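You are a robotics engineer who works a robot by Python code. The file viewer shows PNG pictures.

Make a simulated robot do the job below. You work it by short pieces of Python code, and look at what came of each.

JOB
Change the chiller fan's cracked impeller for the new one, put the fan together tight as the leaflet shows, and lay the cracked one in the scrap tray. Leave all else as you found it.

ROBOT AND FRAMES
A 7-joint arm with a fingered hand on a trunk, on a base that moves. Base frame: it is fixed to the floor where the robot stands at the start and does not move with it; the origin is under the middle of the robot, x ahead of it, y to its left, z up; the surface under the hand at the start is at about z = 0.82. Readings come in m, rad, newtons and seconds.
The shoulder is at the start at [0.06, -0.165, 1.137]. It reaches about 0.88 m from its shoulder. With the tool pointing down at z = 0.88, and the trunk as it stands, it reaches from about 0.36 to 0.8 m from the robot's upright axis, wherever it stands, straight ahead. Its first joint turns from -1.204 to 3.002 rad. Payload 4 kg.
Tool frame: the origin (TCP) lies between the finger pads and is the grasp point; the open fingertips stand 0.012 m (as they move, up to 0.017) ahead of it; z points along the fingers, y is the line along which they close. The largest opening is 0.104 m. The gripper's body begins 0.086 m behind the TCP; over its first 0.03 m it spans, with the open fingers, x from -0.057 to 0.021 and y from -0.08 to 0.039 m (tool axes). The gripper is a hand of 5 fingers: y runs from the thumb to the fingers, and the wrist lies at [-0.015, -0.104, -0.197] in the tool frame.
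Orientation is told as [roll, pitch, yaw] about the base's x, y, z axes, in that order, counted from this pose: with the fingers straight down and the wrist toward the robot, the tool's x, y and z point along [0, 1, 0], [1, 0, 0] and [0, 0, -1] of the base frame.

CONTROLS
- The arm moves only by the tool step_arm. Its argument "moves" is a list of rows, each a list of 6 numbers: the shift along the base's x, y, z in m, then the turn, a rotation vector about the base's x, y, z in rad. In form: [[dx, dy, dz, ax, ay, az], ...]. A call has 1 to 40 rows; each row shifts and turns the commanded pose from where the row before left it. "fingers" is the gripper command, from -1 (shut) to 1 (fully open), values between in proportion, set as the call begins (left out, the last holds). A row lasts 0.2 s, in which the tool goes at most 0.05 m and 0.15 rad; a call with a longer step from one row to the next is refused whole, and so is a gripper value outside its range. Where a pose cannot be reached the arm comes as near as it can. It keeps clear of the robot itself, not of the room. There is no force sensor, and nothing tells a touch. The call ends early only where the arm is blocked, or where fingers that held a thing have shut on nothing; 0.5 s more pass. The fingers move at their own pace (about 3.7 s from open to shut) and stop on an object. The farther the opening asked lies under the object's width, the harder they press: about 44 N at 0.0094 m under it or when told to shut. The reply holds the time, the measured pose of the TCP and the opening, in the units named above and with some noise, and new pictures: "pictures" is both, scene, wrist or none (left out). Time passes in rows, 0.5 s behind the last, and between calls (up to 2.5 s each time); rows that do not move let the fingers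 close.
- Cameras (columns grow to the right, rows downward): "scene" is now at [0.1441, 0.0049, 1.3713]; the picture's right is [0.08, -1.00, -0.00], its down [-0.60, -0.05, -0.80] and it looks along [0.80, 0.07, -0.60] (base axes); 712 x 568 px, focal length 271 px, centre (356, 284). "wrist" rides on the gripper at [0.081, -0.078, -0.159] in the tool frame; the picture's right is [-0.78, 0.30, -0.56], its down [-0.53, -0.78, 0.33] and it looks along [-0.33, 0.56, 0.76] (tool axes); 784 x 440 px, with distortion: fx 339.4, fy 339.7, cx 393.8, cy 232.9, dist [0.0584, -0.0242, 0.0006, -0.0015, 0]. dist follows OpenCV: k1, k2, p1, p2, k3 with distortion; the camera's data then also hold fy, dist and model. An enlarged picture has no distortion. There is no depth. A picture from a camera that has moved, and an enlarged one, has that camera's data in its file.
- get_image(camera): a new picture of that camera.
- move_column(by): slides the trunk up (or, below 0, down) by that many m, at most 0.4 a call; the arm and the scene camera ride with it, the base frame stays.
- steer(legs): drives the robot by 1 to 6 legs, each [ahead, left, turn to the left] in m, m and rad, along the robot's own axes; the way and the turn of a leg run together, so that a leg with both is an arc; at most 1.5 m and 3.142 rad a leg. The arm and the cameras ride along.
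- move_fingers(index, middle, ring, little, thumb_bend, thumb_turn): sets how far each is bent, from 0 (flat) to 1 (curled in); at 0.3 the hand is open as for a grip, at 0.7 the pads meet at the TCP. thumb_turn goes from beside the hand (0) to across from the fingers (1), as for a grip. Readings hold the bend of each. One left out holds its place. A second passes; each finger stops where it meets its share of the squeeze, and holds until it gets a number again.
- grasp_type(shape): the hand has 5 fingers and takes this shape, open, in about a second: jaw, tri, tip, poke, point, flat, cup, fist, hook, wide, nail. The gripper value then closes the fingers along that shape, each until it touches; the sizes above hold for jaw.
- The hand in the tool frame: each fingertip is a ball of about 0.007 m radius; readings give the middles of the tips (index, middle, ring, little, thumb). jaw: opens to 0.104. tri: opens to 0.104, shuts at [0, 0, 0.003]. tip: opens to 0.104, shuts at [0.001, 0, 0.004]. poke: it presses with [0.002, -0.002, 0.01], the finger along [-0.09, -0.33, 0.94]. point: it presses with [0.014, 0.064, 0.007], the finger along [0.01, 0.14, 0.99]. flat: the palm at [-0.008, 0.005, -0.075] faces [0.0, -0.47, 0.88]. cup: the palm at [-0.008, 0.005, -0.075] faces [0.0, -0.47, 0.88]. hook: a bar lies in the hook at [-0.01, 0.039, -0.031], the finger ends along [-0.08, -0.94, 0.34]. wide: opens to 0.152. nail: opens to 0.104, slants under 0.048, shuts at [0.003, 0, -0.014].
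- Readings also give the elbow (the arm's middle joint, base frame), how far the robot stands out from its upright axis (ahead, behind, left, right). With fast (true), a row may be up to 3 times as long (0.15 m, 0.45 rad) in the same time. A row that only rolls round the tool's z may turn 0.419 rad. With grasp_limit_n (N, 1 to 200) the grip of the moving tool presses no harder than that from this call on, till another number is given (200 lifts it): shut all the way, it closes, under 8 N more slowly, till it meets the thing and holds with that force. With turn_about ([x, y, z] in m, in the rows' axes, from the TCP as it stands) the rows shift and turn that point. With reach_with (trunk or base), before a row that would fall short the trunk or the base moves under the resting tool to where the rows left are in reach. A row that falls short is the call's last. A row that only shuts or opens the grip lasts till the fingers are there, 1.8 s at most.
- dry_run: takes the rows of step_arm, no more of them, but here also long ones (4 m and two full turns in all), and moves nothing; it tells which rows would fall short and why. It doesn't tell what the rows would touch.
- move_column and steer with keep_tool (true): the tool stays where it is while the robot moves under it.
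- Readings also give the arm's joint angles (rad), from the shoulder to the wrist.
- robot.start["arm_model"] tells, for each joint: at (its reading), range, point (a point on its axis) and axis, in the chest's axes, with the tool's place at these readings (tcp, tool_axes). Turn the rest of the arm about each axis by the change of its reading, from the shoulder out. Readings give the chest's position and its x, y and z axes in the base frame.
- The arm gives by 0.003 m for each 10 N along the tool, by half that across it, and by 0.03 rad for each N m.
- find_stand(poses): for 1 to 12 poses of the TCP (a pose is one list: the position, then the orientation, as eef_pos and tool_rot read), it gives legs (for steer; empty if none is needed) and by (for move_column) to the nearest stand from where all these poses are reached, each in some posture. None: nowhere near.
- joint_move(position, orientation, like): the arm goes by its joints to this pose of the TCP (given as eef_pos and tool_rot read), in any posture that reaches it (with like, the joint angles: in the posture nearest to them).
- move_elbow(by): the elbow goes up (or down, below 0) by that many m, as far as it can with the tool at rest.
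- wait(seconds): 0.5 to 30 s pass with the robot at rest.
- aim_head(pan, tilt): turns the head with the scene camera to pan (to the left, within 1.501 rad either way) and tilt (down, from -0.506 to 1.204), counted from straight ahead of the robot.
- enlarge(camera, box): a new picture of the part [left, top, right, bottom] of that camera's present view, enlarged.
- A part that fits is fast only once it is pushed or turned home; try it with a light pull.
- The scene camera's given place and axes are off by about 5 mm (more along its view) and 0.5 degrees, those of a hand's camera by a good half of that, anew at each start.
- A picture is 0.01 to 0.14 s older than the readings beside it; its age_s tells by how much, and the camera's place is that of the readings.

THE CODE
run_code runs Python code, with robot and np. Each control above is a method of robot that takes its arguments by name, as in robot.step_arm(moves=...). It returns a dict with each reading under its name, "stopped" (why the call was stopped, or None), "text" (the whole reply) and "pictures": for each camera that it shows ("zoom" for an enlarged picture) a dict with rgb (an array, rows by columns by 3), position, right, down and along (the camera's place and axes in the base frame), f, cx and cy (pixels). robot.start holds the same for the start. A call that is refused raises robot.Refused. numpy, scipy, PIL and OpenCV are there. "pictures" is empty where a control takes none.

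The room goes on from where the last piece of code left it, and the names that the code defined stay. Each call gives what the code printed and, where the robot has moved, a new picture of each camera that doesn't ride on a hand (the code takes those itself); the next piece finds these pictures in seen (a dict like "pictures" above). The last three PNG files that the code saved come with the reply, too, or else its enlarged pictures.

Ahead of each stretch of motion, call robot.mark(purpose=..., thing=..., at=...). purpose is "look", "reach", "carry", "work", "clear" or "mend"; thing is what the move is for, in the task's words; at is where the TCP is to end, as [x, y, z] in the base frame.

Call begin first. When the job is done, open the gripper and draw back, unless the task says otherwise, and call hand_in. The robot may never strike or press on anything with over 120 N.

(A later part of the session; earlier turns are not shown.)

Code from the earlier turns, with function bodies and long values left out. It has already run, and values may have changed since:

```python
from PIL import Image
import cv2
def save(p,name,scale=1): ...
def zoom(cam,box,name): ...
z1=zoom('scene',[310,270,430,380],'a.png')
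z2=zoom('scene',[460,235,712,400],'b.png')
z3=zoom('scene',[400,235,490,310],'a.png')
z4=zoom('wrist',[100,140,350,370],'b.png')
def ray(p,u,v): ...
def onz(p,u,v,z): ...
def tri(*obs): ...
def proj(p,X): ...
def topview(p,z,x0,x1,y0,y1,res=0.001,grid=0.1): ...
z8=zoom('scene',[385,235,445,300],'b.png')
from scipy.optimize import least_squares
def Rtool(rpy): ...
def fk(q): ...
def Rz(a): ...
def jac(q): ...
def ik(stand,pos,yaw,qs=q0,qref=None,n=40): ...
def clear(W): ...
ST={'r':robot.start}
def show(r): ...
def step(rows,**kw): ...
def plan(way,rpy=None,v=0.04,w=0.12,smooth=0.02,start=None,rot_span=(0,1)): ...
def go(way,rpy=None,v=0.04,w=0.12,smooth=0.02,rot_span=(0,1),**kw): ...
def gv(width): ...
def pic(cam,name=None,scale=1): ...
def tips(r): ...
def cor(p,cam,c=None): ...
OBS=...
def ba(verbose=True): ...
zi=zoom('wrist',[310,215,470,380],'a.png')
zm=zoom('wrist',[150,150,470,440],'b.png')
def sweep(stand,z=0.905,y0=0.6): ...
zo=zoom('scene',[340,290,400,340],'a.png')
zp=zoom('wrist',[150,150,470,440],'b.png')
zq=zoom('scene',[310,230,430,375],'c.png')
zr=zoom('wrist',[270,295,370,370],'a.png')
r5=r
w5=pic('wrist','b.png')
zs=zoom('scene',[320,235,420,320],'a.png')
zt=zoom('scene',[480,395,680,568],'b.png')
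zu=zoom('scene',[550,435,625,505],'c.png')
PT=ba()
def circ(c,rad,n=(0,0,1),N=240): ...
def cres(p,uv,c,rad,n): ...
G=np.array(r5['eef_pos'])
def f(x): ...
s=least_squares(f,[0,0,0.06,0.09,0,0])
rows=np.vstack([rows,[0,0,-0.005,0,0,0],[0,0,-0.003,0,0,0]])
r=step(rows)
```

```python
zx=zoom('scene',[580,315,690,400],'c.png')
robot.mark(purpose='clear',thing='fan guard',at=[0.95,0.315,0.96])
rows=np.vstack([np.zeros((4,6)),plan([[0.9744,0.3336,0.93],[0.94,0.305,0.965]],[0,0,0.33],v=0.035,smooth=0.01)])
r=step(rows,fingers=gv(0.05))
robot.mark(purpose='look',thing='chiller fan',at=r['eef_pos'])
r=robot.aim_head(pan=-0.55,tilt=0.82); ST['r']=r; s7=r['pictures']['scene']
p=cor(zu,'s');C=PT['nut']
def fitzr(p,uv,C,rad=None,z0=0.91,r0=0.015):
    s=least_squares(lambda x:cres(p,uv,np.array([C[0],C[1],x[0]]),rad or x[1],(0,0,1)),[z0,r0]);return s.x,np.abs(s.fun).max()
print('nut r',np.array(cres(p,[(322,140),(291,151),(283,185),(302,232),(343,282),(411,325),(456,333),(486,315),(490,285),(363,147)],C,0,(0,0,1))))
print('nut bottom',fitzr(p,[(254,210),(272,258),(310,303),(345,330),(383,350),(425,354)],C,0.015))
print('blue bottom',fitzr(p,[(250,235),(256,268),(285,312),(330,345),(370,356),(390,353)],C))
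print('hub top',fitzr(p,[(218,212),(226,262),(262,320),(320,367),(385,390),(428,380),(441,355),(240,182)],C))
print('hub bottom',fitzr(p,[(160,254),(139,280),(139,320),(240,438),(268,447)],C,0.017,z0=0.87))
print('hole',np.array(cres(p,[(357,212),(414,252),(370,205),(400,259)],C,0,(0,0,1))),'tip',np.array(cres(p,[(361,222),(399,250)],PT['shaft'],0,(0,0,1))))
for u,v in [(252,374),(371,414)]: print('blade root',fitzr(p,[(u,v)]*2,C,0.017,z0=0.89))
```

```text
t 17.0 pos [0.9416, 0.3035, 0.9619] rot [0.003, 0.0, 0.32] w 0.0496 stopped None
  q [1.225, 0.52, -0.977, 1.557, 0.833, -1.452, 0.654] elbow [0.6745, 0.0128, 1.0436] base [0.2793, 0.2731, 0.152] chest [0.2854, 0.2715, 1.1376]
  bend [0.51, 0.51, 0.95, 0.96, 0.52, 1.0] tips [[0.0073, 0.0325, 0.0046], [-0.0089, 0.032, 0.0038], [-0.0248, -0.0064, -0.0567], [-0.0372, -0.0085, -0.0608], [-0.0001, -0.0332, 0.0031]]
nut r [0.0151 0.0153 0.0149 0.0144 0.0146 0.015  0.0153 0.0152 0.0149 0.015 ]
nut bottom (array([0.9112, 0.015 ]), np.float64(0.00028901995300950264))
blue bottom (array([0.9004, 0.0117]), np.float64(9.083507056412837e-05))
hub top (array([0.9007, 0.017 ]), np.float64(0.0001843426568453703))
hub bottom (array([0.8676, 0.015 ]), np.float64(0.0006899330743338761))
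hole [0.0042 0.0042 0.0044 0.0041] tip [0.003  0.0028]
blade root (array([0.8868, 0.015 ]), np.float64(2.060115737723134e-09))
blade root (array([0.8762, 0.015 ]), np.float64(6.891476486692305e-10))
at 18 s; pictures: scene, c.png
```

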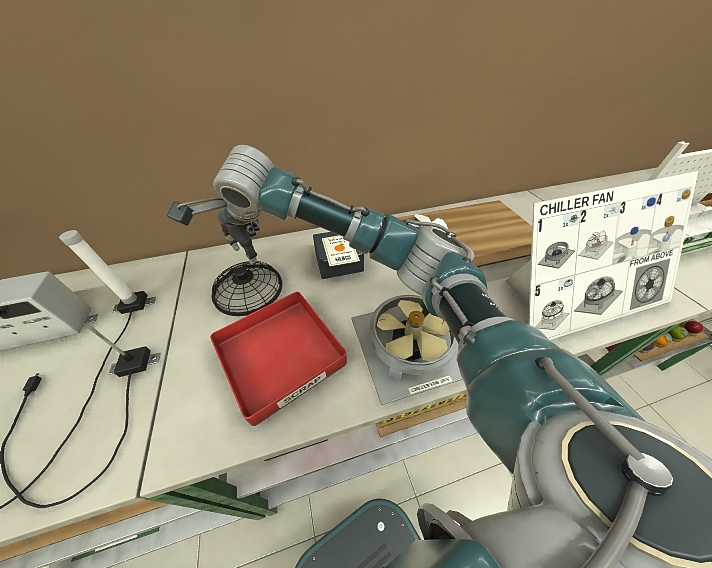

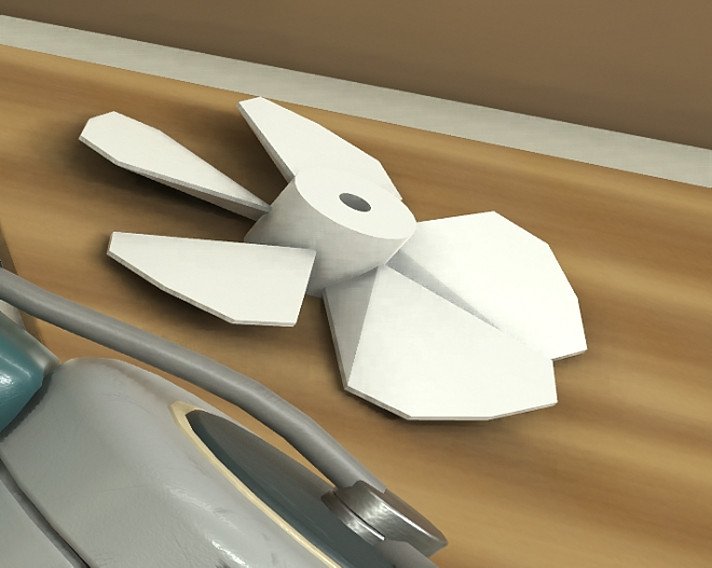

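```python
y1=zoom('scene',[525,165,705,345],'a.png')
y2=zoom('scene',[392,300,440,342],'b.png')
y3=zoom('scene',[345,280,480,410],'c.png')
```

```text
at 18 s; pictures: a.png, b.png, c.png
```

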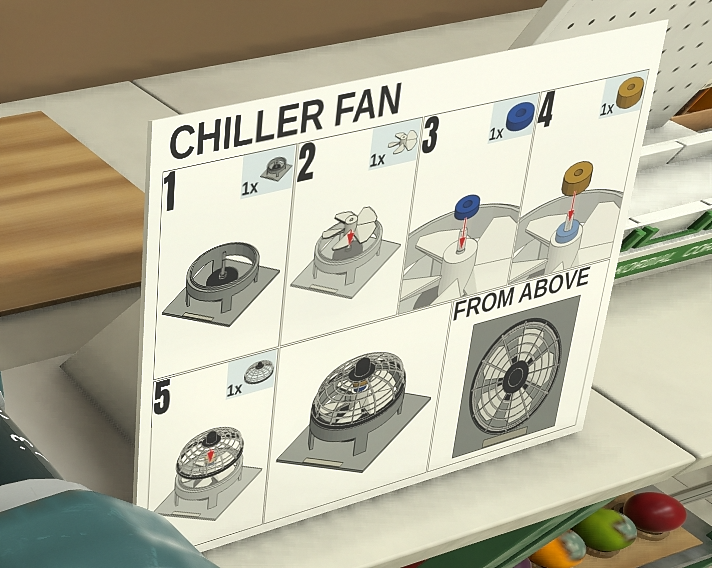

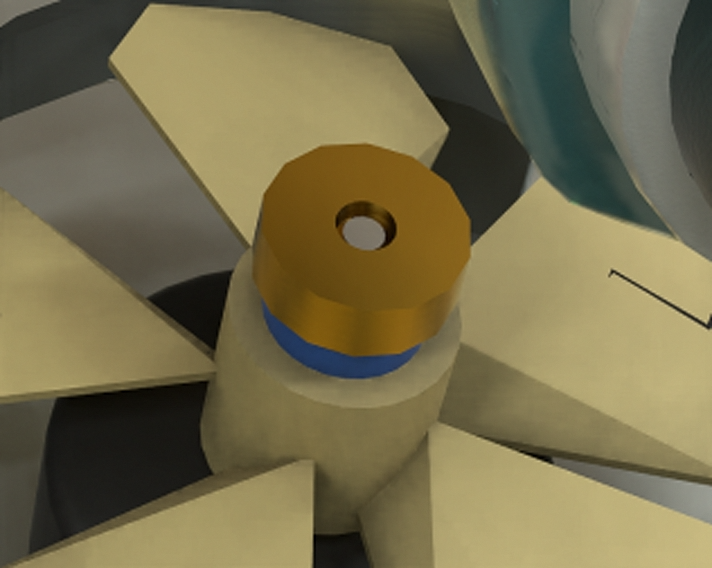

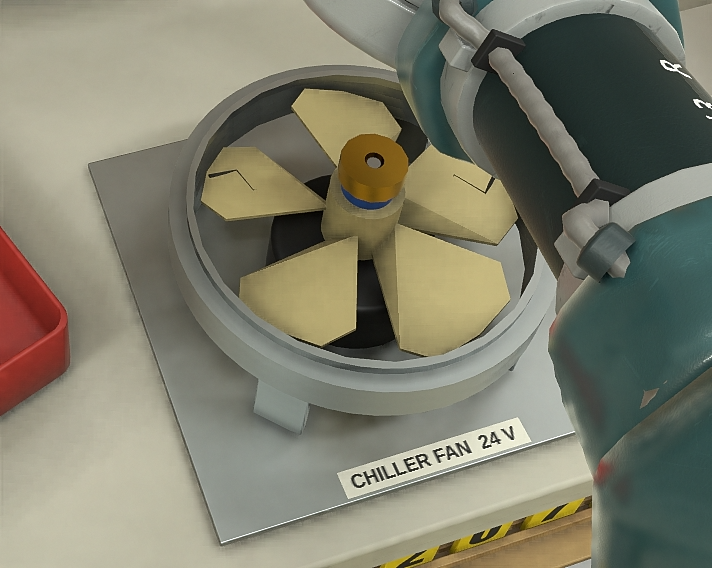

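```python
OBS['nut']+=[('s',y2,365.5,225.5)];OBS['shaft']+=[('s',y2,363.5,233)]
OBS['pFL']+=[('s',y3,220,542)];OBS['pBL']+=[('s',y3,88,163)];OBS['lab']+=[('s',y3,337,473)]
OBS['new']=[('s',z3,349,185),('s',zx,355,202),('s',z8,610,213)]
PT=ba(False)
N=PT['nut']
p=cor(y2,'s')
print('nut bottom',fitzr(p,[(253,275),(272,320),(315,347),(362,355),(410,348),(445,322)],N,0.015))
print('blue bottom',fitzr(p,[(264,315),(280,347),(315,370),(352,377),(390,371),(418,351)],N))
print('leaflet corner',tri((cor(y1,'s'),152,121),(cor(z2,'s'),66,81)))
for y0 in (0.2,0.4,0.6):
    rows=plan([[N[0],N[1],0.96],[N[0],N[1],0.92]],[0,0,y0],v=0.045,rot_span=(0,0.85))
    n=len(rows)
    rows=np.vstack([rows,[[0,0,0,0,0,0.25]]*14])
    print(y0,n,robot.dry_run(moves=rows.tolist())['text'])
```

```text
{'w': array([-0.002 , -0.0021, -0.0038,  0.0025, -0.0039, -0.0047]), 's': array([-0.007 ,  0.002 ,  0.01  ,  0.0097, -0.0095,  0.0065])} [0.0006 0.0007 0.0012 0.0025 0.0022 0.0016 0.0014 0.0014 0.001  0.0021
 0.0023 0.0017] 30.479902912080863
pFL [0.5735 0.1415 0.8213] [0.0007 0.0004 0.0012]
pBR [ 0.7596 -0.0881  0.8234] [0.0017 0.0011 0.0024]
pFR [ 0.5523 -0.0663  0.8213] [0.001  0.0007 0.0018]
pBL [0.7814 0.1195 0.8229] [0.0012 0.0006 0.0018]
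disc [0.6652 0.0273 0.9278] [0.0009 0.0005 0.0015]
board [ 0.8229 -0.0986  0.8302] [0.0031 0.0013 0.0035]
lFL [0.9    0.1295 0.8924] [0.0057 0.0013 0.0045]
lBL [1.0066 0.1129 0.8979] [0.0092 0.0014 0.0056]
lFR [0.8899 0.0535 0.8921] [0.0054 0.0008 0.0045]
lBR [1.0056 0.0376 0.8925] [0.0082 0.0011 0.0052]
orange [0.9556 0.0833 0.8933] [0.0071 0.001  0.0049]
nut [0.6648 0.0272 0.922 ] [0.0008 0.0006 0.0013]
shaft [0.6648 0.0272 0.9201] [0.0008 0.0006 0.0013]
lab [0.5789 0.082  0.8257] [0.0007 0.0005 0.0013]
new [ 1.0011 -0.2212  0.8633] [0.0019 0.0015 0.002 ]
nut bottom (array([0.9106, 0.015 ]), np.float64(0.0005140927250212746))
blue bottom (array([0.9012, 0.0122]), np.float64(0.00040096116706175335))
leaflet corner (array([ 0.7061, -0.2193,  1.08  ]), [0.0044, 0.0044])
0.2 12 would fall short: row 10, 11, 12 (row 10: joint 4 at its end (1 is at the shoulder); short by 0.019 m and 0.0 rad; another posture of the arm reaches the last pose; with reach_with the robot looks for a place from which the rows are in reach)
fingertips at the last pose, as now bent (base frame): [[0.641, 0.004, 0.916], [0.632, 0.019, 0.916], [0.657, 0.053, 0.976], [0.651, 0.064, 0.981], [0.692, 0.046, 0.917]]
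0.4 12 every row is in reach
fingertips at the last pose, as now bent (base frame): [[0.646, 0.0, 0.916], [0.635, 0.013, 0.916], [0.652, 0.051, 0.976], [0.645, 0.06, 0.981], [0.688, 0.051, 0.917]]
0.6 12 every row is in reach
fingertips at the last pose, as now bent (base frame): [[0.652, -0.003, 0.916], [0.638, 0.007, 0.916], [0.648, 0.048, 0.976], [0.638, 0.056, 0.981], [0.683, 0.055, 0.917]]
at 18 s; pictures: scene
```

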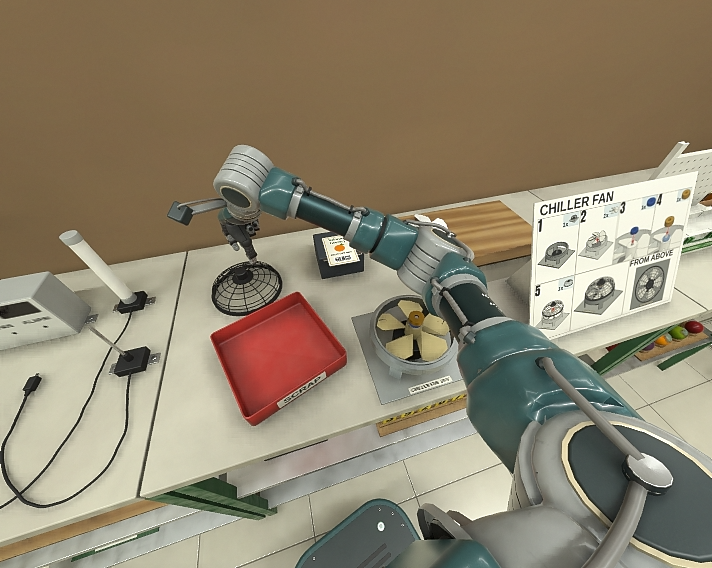

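```python
robot.mark(purpose='reach',thing='brass nut',at=[0.6648,0.0272,0.9205])
r=go([[0.6648,0.0272,0.975],[0.6648,0.0272,0.94]],[0,0,0.6],v=0.04,smooth=0.012,rot_span=(0,0.7),fingers=gv(0.046)); r8=r
y4=zoom('wrist',[310,215,470,380],'a.png')
y5=zoom('scene',[380,280,450,350],'b.png')
print(proj(cor(y4,'w'),np.array([PT['nut'],PT['shaft']])),proj(cor(y4,'w'),tips(r)))
```

```text
t 21.9 pos [0.6643, 0.0275, 0.9408] rot [-0.002, 0.001, 0.607] w 0.046 stopped None
  q [0.826, 2.011, -1.005, 2.419, 1.634, -0.623, 0.051] elbow [0.3278, -0.2042, 1.2303] base [0.2793, 0.2731, 0.152] chest [0.2824, 0.2688, 1.1378]
  bend [0.52, 0.53, 0.95, 0.96, 0.53, 1.0] tips [[0.0071, 0.0301, 0.0036], [-0.0086, 0.0301, 0.0041], [-0.0242, -0.0065, -0.0551], [-0.0356, -0.0081, -0.0608], [-0.0002, -0.0315, 0.0032]]
[[360.9806 241.0784]
 [356.9645 242.7885]] [[411.725   98.2262]
 [462.0365 133.5977]
 [685.7303 266.6919]
 [756.9678 301.3386]
 [348.6235 372.3138]]
at 22 s; pictures: scene, a.png, b.png
```

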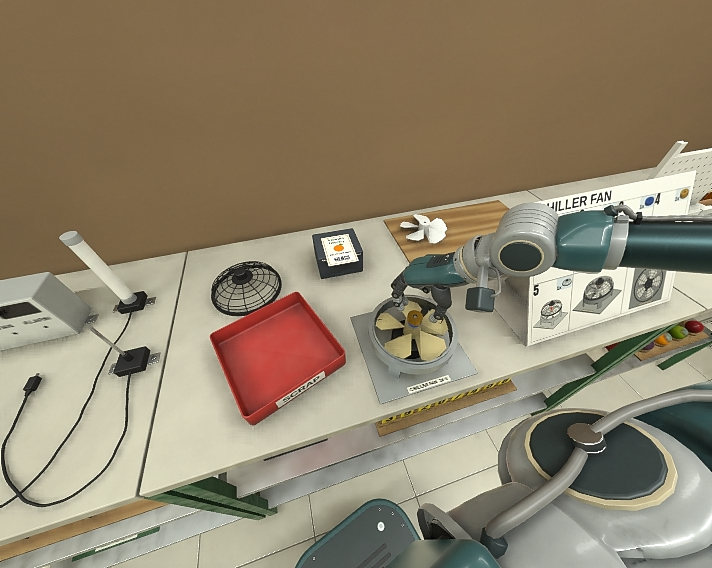

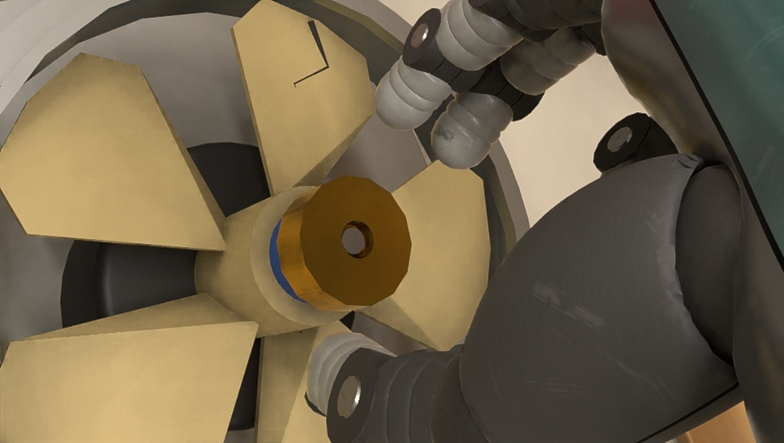

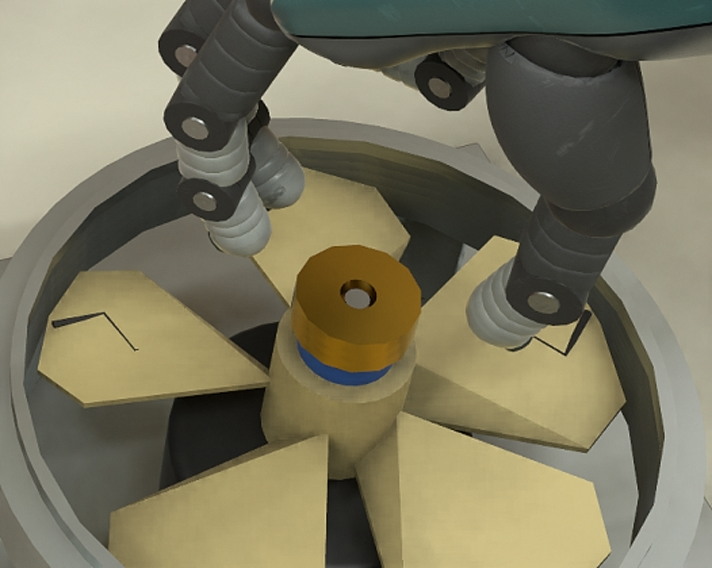

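```python
y6=zoom('scene',[385,200,465,265],'x.png')
y7=zoom('wrist',[345,280,405,335],'x.png')
y8=zoom('scene',[392,300,440,342],'x.png')
robot.mark(purpose='reach',thing='brass nut',at=[0.6643,0.0275,0.9205])
r=go([0.6643,0.0275,0.9205],[0,0,0.6],v=0.012)
r=step([[0]*6],fingers=-1,grasp_limit_n=18); r9=r
y9=zoom('scene',[392,300,440,342],'a.png')
robot.mark(purpose='work',thing='brass nut',at=[0.6643,0.0275,0.9205])
r=step([[0,0,0,0,0,0.1],[0,0,0,0,0,0.145],[0,0,0,0,0,0.145],[0,0,0,0,0,0.145],[0,0,0,0,0,0.1]]); r10=r
y10=zoom('scene',[392,300,440,342],'b.png')
y11=zoom('wrist',[330,240,450,350],'c.png')
```

```text
t 22.8 pos [0.6635, 0.0284, 0.92] rot [0.0, 0.001, 0.596] w 0.046 stopped None
  q [0.792, 1.988, -1.052, 2.421, 1.531, -0.574, 0.113] elbow [0.3349, -0.2067, 1.2319] base [0.2793, 0.2731, 0.152] chest [0.2825, 0.2688, 1.1378]
  bend [0.52, 0.53, 0.95, 0.96, 0.53, 1.0] tips [[0.0071, 0.0301, 0.0036], [-0.0086, 0.0301, 0.0041], [-0.0242, -0.0065, -0.0551], [-0.0356, -0.0081, -0.0608], [-0.0002, -0.0315, 0.0032]]
t 24.5 pos [0.6639, 0.0288, 0.9202] rot [-0.002, 0.001, 0.596] w 0.021 stopped None
  q [0.792, 1.99, -1.052, 2.421, 1.529, -0.572, 0.115] elbow [0.3349, -0.2067, 1.2319] base [0.2793, 0.2731, 0.152] chest [0.2827, 0.2692, 1.1378]
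  bend [0.63, 0.61, 0.98, 0.99, 0.61, 1.0] tips [[0.0098, 0.0165, 0.0034], [-0.0091, 0.0178, 0.003], [-0.025, -0.0069, -0.0589], [-0.0361, -0.0074, -0.065], [0.0015, -0.0181, 0.0034]]
t 25.9 pos [0.6637, 0.0283, 0.9198] rot [0.002, -0.002, 1.238] w 0.0201 stopped None
  q [0.92, 1.836, -1.096, 2.196, 2.121, -0.892, -0.922] elbow [0.3666, -0.2154, 1.1893] base [0.2793, 0.273, 0.152] chest [0.2827, 0.2683, 1.1378]
  bend [0.64, 0.62, 1.0, 1.0, 0.62, 1.0] tips [[0.009, 0.0164, 0.004], [-0.0087, 0.017, 0.0035], [-0.0259, -0.0052, -0.0652], [-0.0375, -0.0058, -0.0713], [0.0015, -0.0181, 0.0034]]
at 26 s; pictures: scene, a.png, b.png, c.png
```

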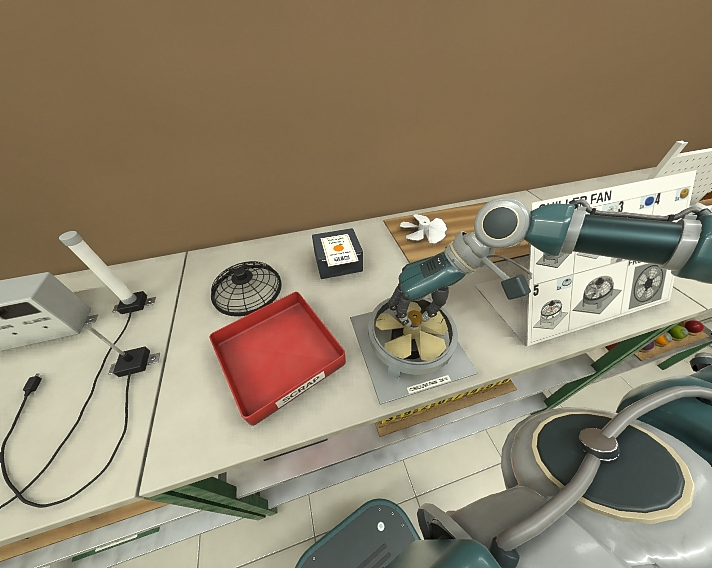

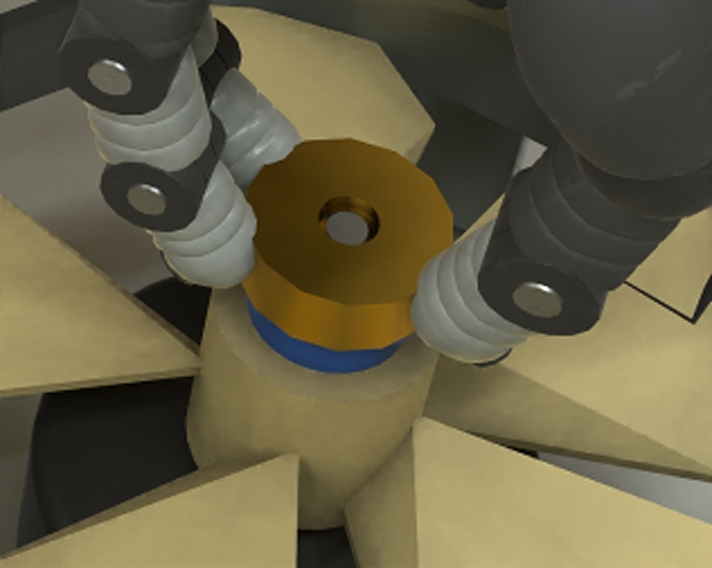

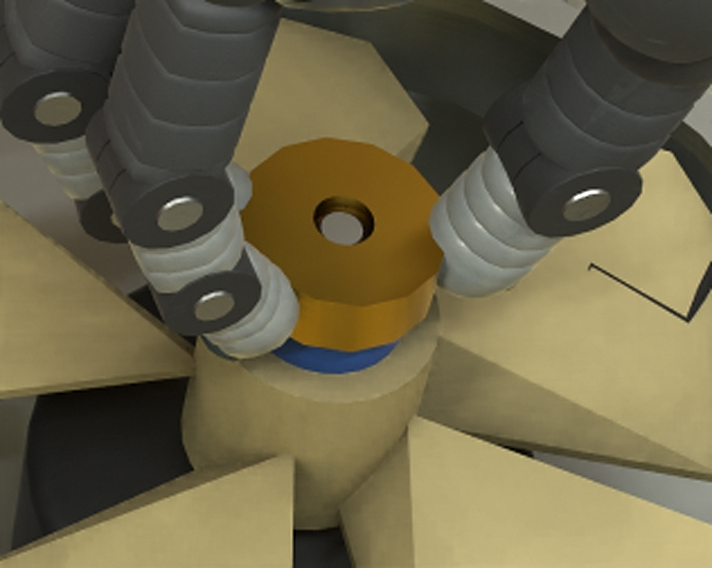

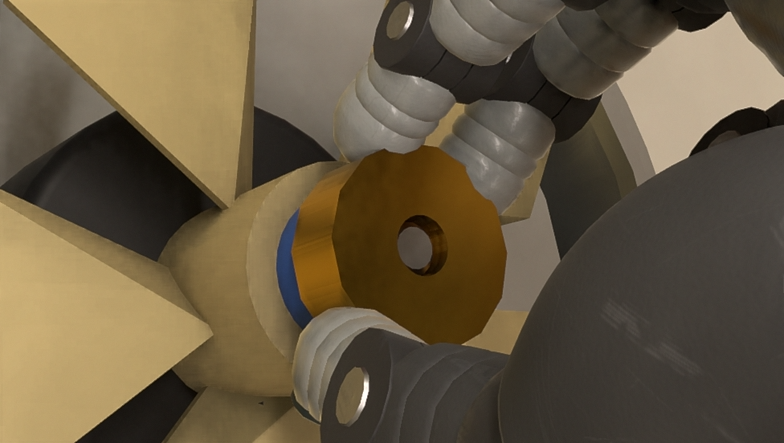

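```python
def nutview(p,cam,u,v,z=0.922):
    q=cor(p,cam);c=onz(q,u,v,z)
    im=topview(q,z,c[0]-0.02,c[0]+0.02,c[1]-0.02,c[1]+0.02,res=0.0001,grid=0)[:400,:400]
    return np.clip(im.astype(float)*1.7,0,255).astype('uint8')
Image.fromarray(np.hstack([nutview(y9,'s',349,221),nutview(y10,'s',344,220),nutview(y11,'w',423,245)])).save('a.png')
```

```text
at 26 s; pictures: a.png
```

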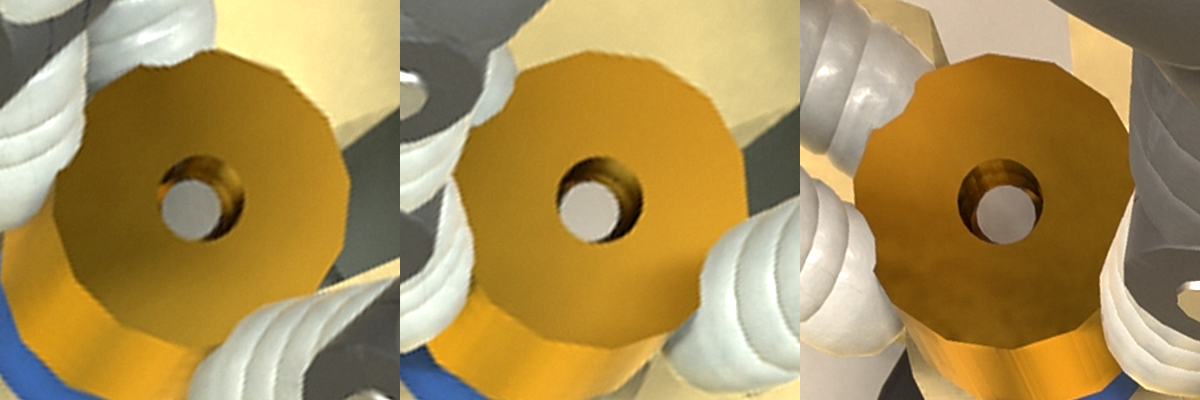

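```python
def turn_rows(a,dz=0,w=0.3,dxy=(0,0)):
    for n in range(1,40):
        vel=np.minimum(1,np.minimum(np.arange(n)+1,n-np.arange(n))/2);u=vel/vel.sum()
        if abs(a)*u.max()<=w: break
    return np.outer(u,[dxy[0],dxy[1],dz,0,0,a])
try:
    r=step(turn_rows(2.1))
except robot.Refused as e: print(e)
r11=r
y12=zoom('scene',[392,300,440,342],'b.png')
y13=zoom('wrist',[330,240,450,350],'c.png')
```

```text
t 27.9 pos [0.6656, 0.028, 0.9202] rot [-0.003, -0.001, -2.947] w 0.0197 stopped None
  q [1.534, 1.229, -1.581, 1.962, 1.981, -2.018, -2.351] elbow [0.5476, -0.1703, 1.1329] base [0.2794, 0.2731, 0.152] chest [0.2845, 0.2683, 1.1374]
  bend [0.64, 0.63, 1.0, 1.0, 0.62, 1.0] tips [[0.0086, 0.0152, 0.0032], [-0.0087, 0.017, 0.0035], [-0.0246, -0.004, -0.0646], [-0.0375, -0.0058, -0.0713], [0.0015, -0.0193, 0.0035]]
at 28 s; pictures: scene, b.png, c.png
```

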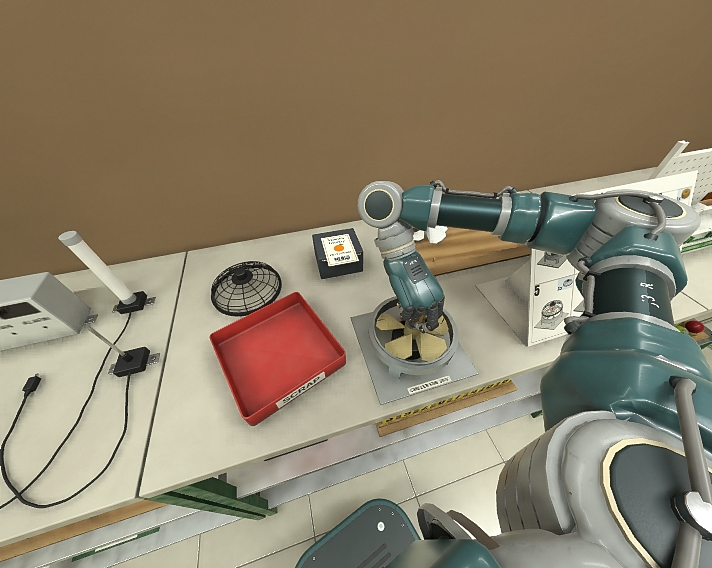

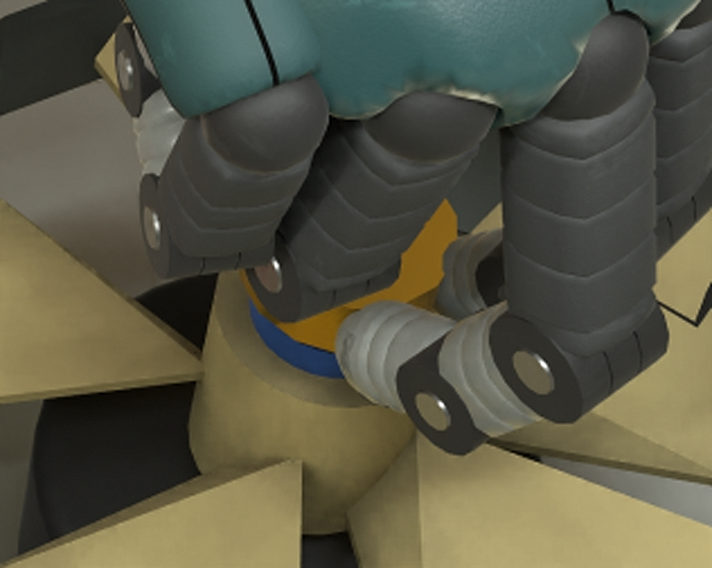

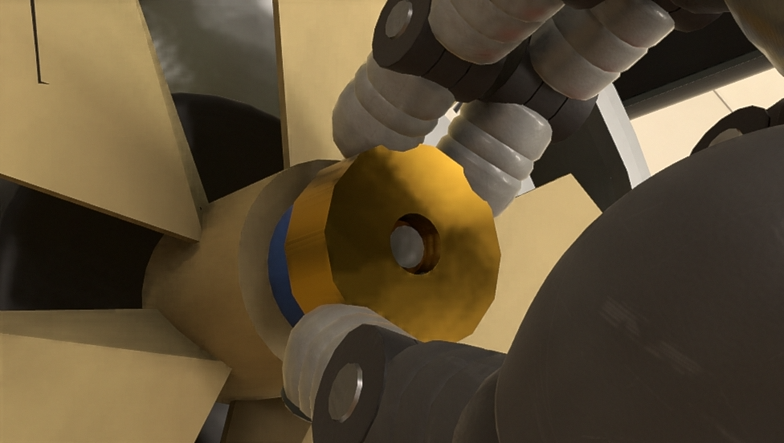

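```python
def quiet(rows,**kw):
    r=robot.step_arm(moves=[[float(x) for x in a] for a in rows],**kw); ST['r']=r
    print('t',r['t'],r['eef_pos'],r['tool_rot'],'w',r['gripper_width'],'elb',r['elbow'],'stop',r['stopped'])
    if r['stopped']: raise RuntimeError(r['text'])
    return r
def yaw_now():
    y=ST['r']['tool_rot'][2]
    return y+2*np.pi if y<-1.8 else y
TURN=[2.74]; NV=[]
def unscrew(zg,rise=0.0012,ya=0.52,yb=3.3):
    robot.mark(purpose='work',thing='brass nut',at=[0.6648,0.028,zg+rise])
    r=ST['r']
    r=quiet(np.vstack([np.zeros(6),turn_rows(ya-yaw_now(),zg-r['eef_pos'][2],w=0.4)]),fingers=gv(0.037))
    a=robot.enlarge(camera='wrist',box=[355,268,425,328])['pictures']['zoom']; b=robot.enlarge(camera='scene',box=[392,300,440,342])['pictures']['zoom']; ra=r
    r=quiet(np.vstack([np.zeros(6),turn_rows(yb-ya,rise,w=0.36)]),fingers=-1,grasp_limit_n=12)
    c=robot.enlarge(camera='wrist',box=[355,268,425,328])['pictures']['zoom']
    TURN.append(TURN[-1]+yb-ya); NV.append((a,b,c,ra,r)); print('turned',round(TURN[-1]/2/np.pi,2),r['fingertips'][0],r['fingertips'][1],r['fingertips'][4])
unscrew(0.9205)
save(NV[-1][0],'a.png');save(NV[-1][1],'b.png');save(NV[-1][2],'c.png')
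```

```text
t 32.0 [0.6626, 0.0284, 0.9198] [-0.007, -0.003, 0.517] w 0.0375 elb [0.317, -0.219, 1.1536] stop None
t 35.3 [0.6657, 0.0268, 0.9216] [-0.01, -0.001, -2.989] w 0.0209 elb [0.5416, -0.1711, 1.1325] stop None
turned 0.88 [0.0095, 0.016, 0.0027] [-0.0092, 0.0181, 0.003] [0.0034, -0.0178, 0.003]
at 35 s; pictures: scene, a.png, b.png, c.png
```

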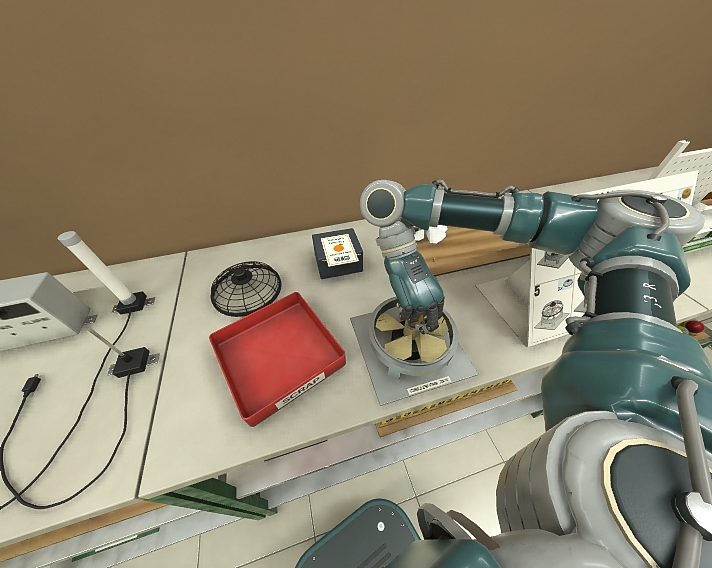

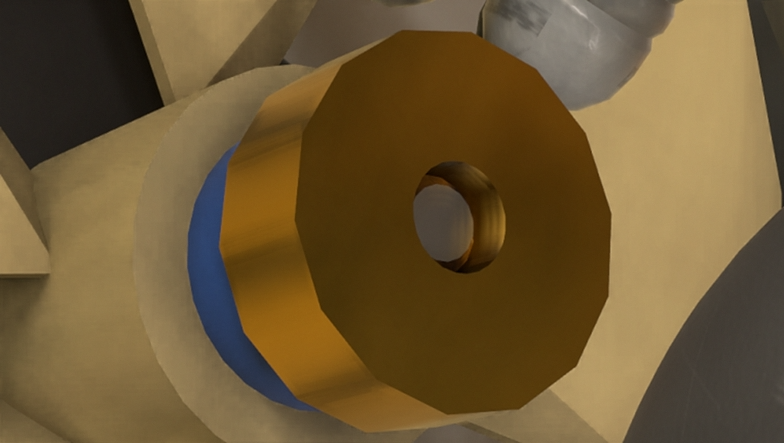

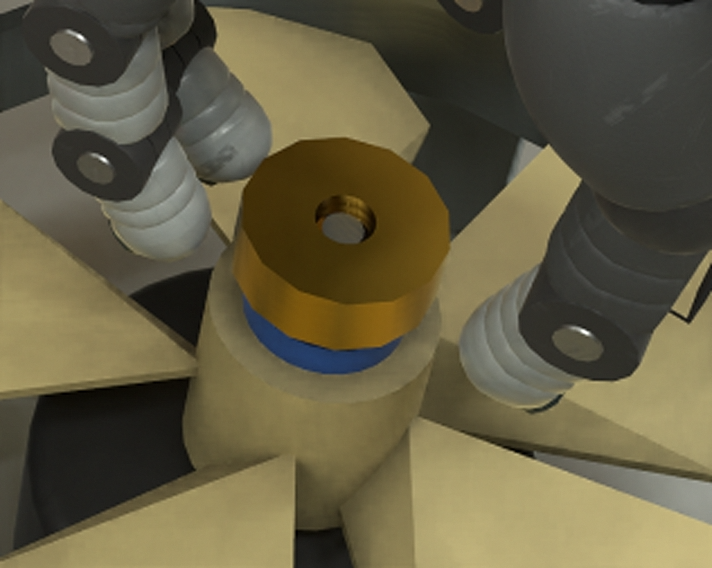

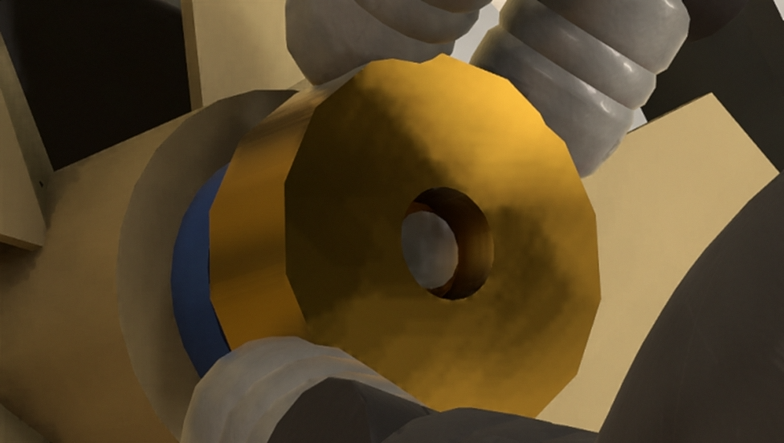

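```python
def gap(p):
    a=np.asarray(p['rgb']).astype(float);a=cv2.GaussianBlur(a,(0,0),1.0)
    blue=(a[...,2]>a[...,0]+12)&(a[...,2]>a[...,1]+8)
    n,lab,st,_=cv2.connectedComponentsWithStats(blue.astype('uint8'));k=1+np.argmax(st[1:,4]);m=lab==k
    ys,xs=np.nonzero(m);xl=xs.min();yc=ys[xs<=xl+1].mean()
    org=(a[...,2]<0.36*a[...,0])&(a[...,0]>25)
    n,lab,st,_=cv2.connectedComponentsWithStats(org.astype('uint8'));k=1+np.argmax(st[1:,4])
    return dict(blue_left=int(xl),yc=round(yc),nut_l=int(st[k,0]-xl),nut_r=int(st[k,0]+st[k,2]-xl),mid=float(st[k,0]+st[k,2]/2-xl))
def sheet(ps,name,cols=2,sc=0.6):
    ims=[cv2.resize(np.asarray(p['rgb']).astype('uint8'),None,fx=sc,fy=sc,interpolation=cv2.INTER_AREA) for p in ps]
    while len(ims)%cols: ims.append(ims[0]*0)
    Image.fromarray(np.vstack([np.hstack(ims[i:i+cols]) for i in range(0,len(ims),cols)])).save(name)
for k in range(3):
    unscrew(0.9205+0.00125*TURN[-1]/2/np.pi)
for v in NV: print(gap(v[0]),gap(v[2]))
sheet([v[i] for v in NV[-3:] for i in (0,2)],'a.png'); save(NV[-1][1],'b.png')
```

```text
t 38.5 [0.6628, 0.028, 0.9215] [-0.003, -0.003, 0.518] w 0.0384 elb [0.3187, -0.217, 1.1534] stop None
t 41.8 [0.6653, 0.0286, 0.921] [-0.005, -0.012, -2.979] w 0.0209 elb [0.5437, -0.1679, 1.1313] stop None
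turned 1.32 [0.009, 0.0178, 0.0043] [-0.0086, 0.0157, 0.0045] [0.001, -0.0201, 0.0026]
t 44.9 [0.6646, 0.0284, 0.9239] [-0.002, -0.007, 0.521] w 0.0365 elb [0.318, -0.2199, 1.1552] stop None
t 48.3 [0.6651, 0.0284, 0.9241] [-0.006, -0.009, -2.985] w 0.0202 elb [0.5438, -0.1717, 1.1355] stop None
turned 1.76 [0.0083, 0.0158, 0.004] [-0.0087, 0.0165, 0.0033] [0.0013, -0.0187, 0.0033]
t 51.4 [0.6643, 0.0274, 0.9226] [-0.003, -0.001, 0.52] w 0.0369 elb [0.3155, -0.2191, 1.1536] stop None
t 54.7 [0.6646, 0.0271, 0.9228] [-0.004, -0.004, -2.984] w 0.0205 elb [0.5447, -0.1715, 1.1328] stop None
turned 2.21 [0.0088, 0.0163, 0.0043] [-0.0085, 0.0169, 0.0027] [0.0015, -0.0201, 0.0032]
{'blue_left': 188, 'yc': 253, 'nut_l': 32, 'nut_r': 423, 'mid': 227.5} {'blue_left': 172, 'yc': 278, 'nut_l': 38, 'nut_r': 428, 'mid': 233.0}
{'blue_left': 171, 'yc': 258, 'nut_l': 34, 'nut_r': 426, 'mid': 230.0} {'blue_left': 145, 'yc': 277, 'nut_l': 39, 'nut_r': 432, 'mid': 235.5}
{'blue_left': 149, 'yc': 267, 'nut_l': 36, 'nut_r': 426, 'mid': 231.0} {'blue_left': 138, 'yc': 283, 'nut_l': 41, 'nut_r': 432, 'mid': 236.5}
{'blue_left': 157, 'yc': 271, 'nut_l': 40, 'nut_r': 433, 'mid': 236.5} {'blue_left': 144, 'yc': 285, 'nut_l': 44, 'nut_r': 438, 'mid': 241.0}
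at 55 s; pictures: scene, a.png, b.png
```

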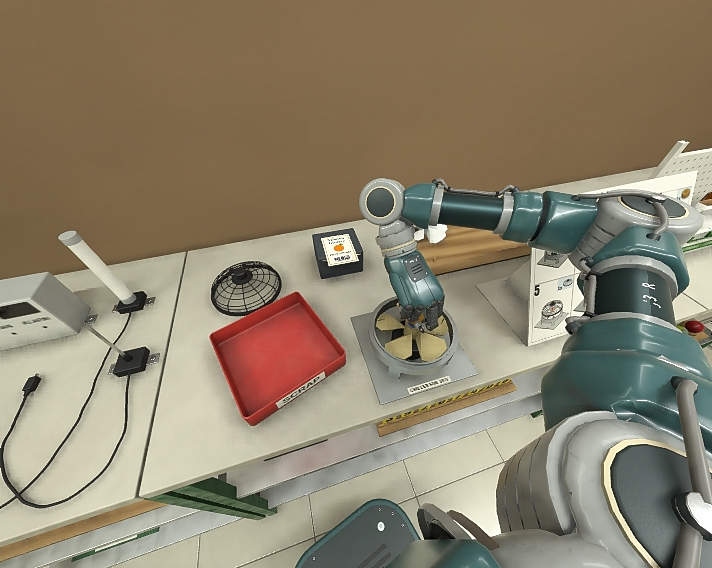

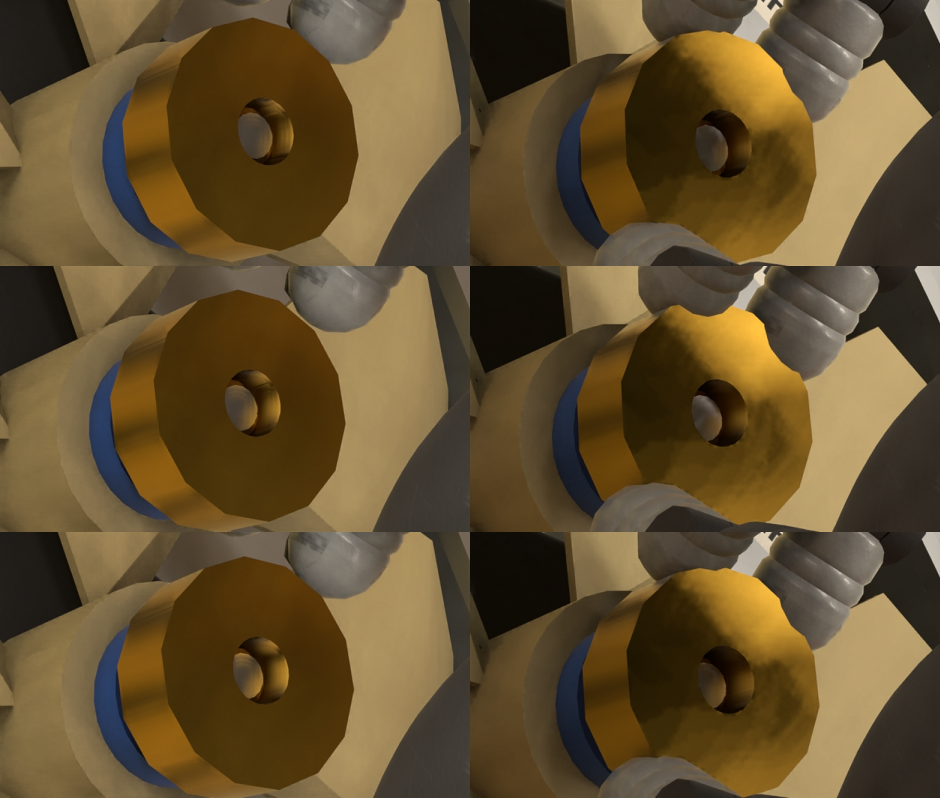

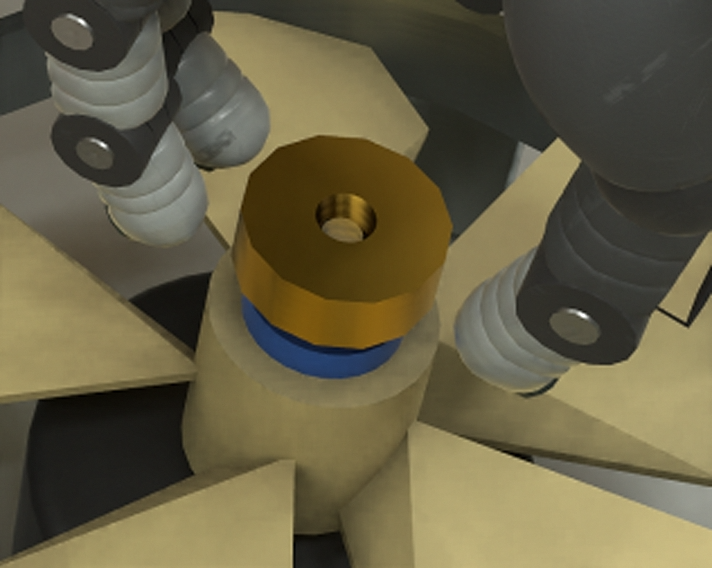

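```python
for k in range(5):
    unscrew(0.9200+0.0012*TURN[-1]/2/np.pi,rise=0.0026)
    g0,g1,gp=gap(NV[-1][0]),gap(NV[-1][2]),gap(NV[-2][2]);print(g0,g1)
    if not(-1<g1['mid']-gp['mid']<8.5): break
sheet([v[i] for v in NV[-3:] for i in (0,2)],'a.png'); save(NV[-1][1],'b.png')
```

```text
t 57.8 [0.6647, 0.0276, 0.924] [-0.004, -0.004, 0.518] w 0.0364 elb [0.3179, -0.2177, 1.1517] stop None
t 61.1 [0.6642, 0.0284, 0.9239] [-0.008, -0.002, -2.981] w 0.0195 elb [0.5458, -0.1705, 1.1352] stop None
turned 2.65 [0.0092, 0.0156, 0.0046] [-0.0086, 0.0158, 0.0042] [0.0, -0.0199, 0.0024]
{'blue_left': 151, 'yc': 266, 'nut_l': 42, 'nut_r': 435, 'mid': 238.5} {'blue_left': 135, 'yc': 286, 'nut_l': 46, 'nut_r': 442, 'mid': 244.0}
t 64.4 [0.6632, 0.0272, 0.9255] [-0.003, -0.004, 0.516] w 0.0375 elb [0.3213, -0.2178, 1.1522] stop None
t 67.8 [0.6657, 0.0277, 0.9269] [-0.006, -0.008, -2.983] w 0.0234 elb [0.5419, -0.1733, 1.1354] stop None
turned 3.09 [0.0085, 0.016, 0.0033] [-0.0093, 0.0171, 0.0024] [0.0007, -0.0204, 0.0033]
{'blue_left': 148, 'yc': 273, 'nut_l': 44, 'nut_r': 436, 'mid': 240.0} {'blue_left': 127, 'yc': 290, 'nut_l': 50, 'nut_r': 442, 'mid': 246.0}
t 71.0 [0.6636, 0.0289, 0.9241] [-0.002, -0.005, 0.522] w 0.0372 elb [0.3181, -0.216, 1.1509] stop None
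t 74.3 [0.666, 0.0283, 0.925] [-0.009, -0.006, -2.983] w 0.0218 elb [0.5396, -0.17, 1.1311] stop None
turned 3.53 [0.0094, 0.0166, 0.0027] [-0.0082, 0.0187, 0.0036] [0.0013, -0.019, 0.0029]
{'blue_left': 150, 'yc': 269, 'nut_l': 48, 'nut_r': 440, 'mid': 244.0} {'blue_left': 133, 'yc': 278, 'nut_l': 53, 'nut_r': 446, 'mid': 249.5}
t 77.4 [0.6622, 0.0282, 0.9254] [-0.003, -0.005, 0.516] w 0.0378 elb [0.3156, -0.2183, 1.1477] stop None
t 80.6 [0.6661, 0.0278, 0.9279] [-0.002, -0.005, -2.986] w 0.022 elb [0.5466, -0.1718, 1.1392] stop None
turned 3.98 [0.0088, 0.0167, 0.0024] [-0.0086, 0.0181, 0.0038] [0.0032, -0.019, 0.0029]
{'blue_left': 147, 'yc': 274, 'nut_l': 51, 'nut_r': 442, 'mid': 246.5} {'blue_left': 132, 'yc': 290, 'nut_l': 56, 'nut_r': 444, 'mid': 250.0}
t 83.8 [0.6625, 0.0278, 0.9267] [0.002, -0.003, 0.521] w 0.0371 elb [0.3153, -0.2206, 1.1504] stop None
t 87.1 [0.6651, 0.0277, 0.9278] [-0.008, -0.005, -2.977] w 0.0212 elb [0.5431, -0.1704, 1.1384] stop None
turned 4.42 [0.009, 0.0176, 0.0038] [-0.009, 0.0171, 0.0038] [0.0012, -0.0203, 0.0027]
{'blue_left': 149, 'yc': 267, 'nut_l': 54, 'nut_r': 444, 'mid': 249.0} {'blue_left': 104, 'yc': 292, 'nut_l': 84, 'nut_r': 467, 'mid': 275.5}
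at 87 s; pictures: scene, a.png, b.png
```

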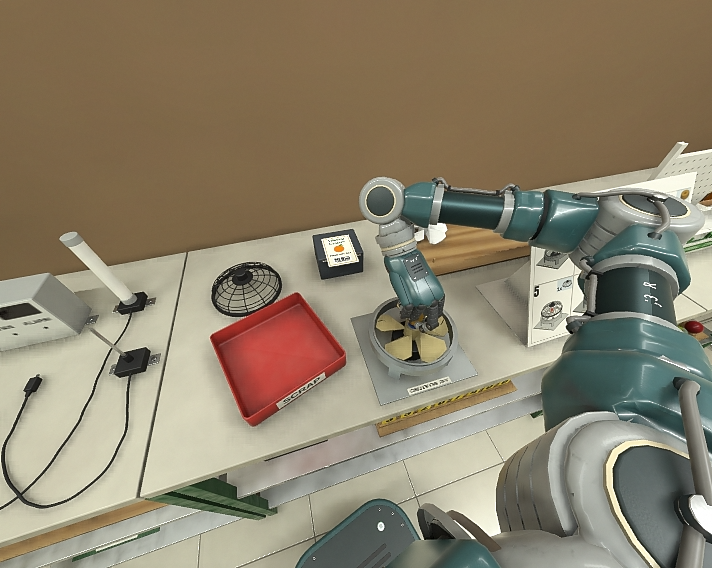

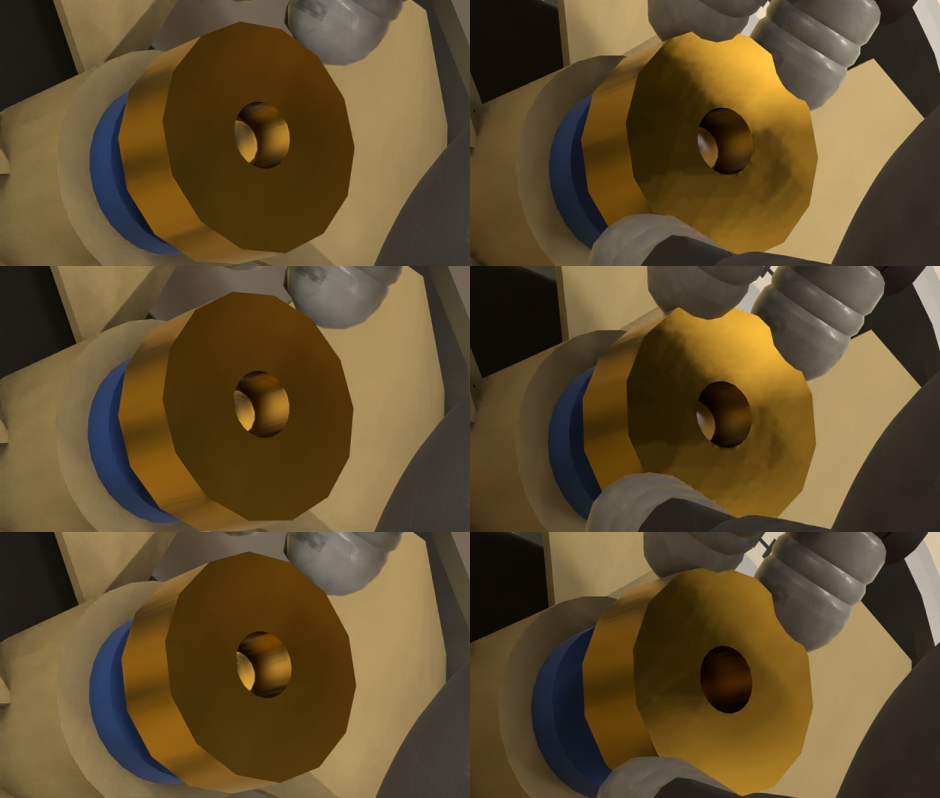

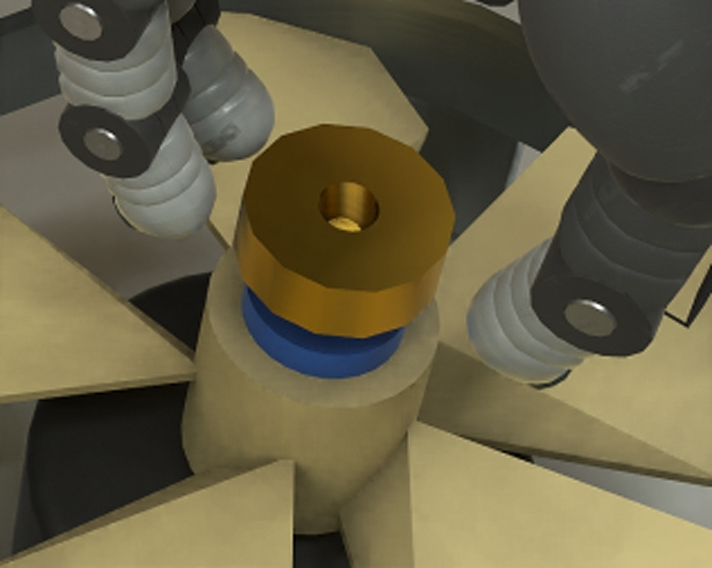

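```python
robot.mark(purpose='carry',thing='brass nut',at=[0.805,0.14,0.832])
r=quiet([[0,0,0.004,0,0,0],[0,0,0.008,0,0,0],[0,0,0.012,0,0,0],[0,0,0.008,0,0,0]]); r12=r; show(r)
y14=zoom('wrist',[320,250,440,350],'a.png')
y15=zoom('scene',[380,285,450,350],'b.png')
```

```text
t 88.4 [0.6649, 0.0286, 0.961] [-0.003, -0.002, -2.983] w 0.0211 elb [0.5436, -0.1688, 1.1705] stop None
t 88.4 pos [0.6649, 0.0286, 0.961] rot [-0.003, -0.002, -2.983] w 0.0211 stopped None
  q [1.85, 1.222, -1.834, 1.958, 2.112, -2.009, -2.328] elbow [0.5436, -0.1688, 1.1705] base [0.2792, 0.2731, 0.152] chest [0.282, 0.2695, 1.1364]
  bend [0.62, 0.61, 1.0, 1.0, 0.62, 1.0] tips [[0.009, 0.0176, 0.0038], [-0.0093, 0.0192, 0.004], [-0.0247, -0.0059, -0.0655], [-0.0375, -0.0051, -0.0702], [-0.0011, -0.0193, 0.0031]]
at 88 s; pictures: scene, a.png, b.png
```

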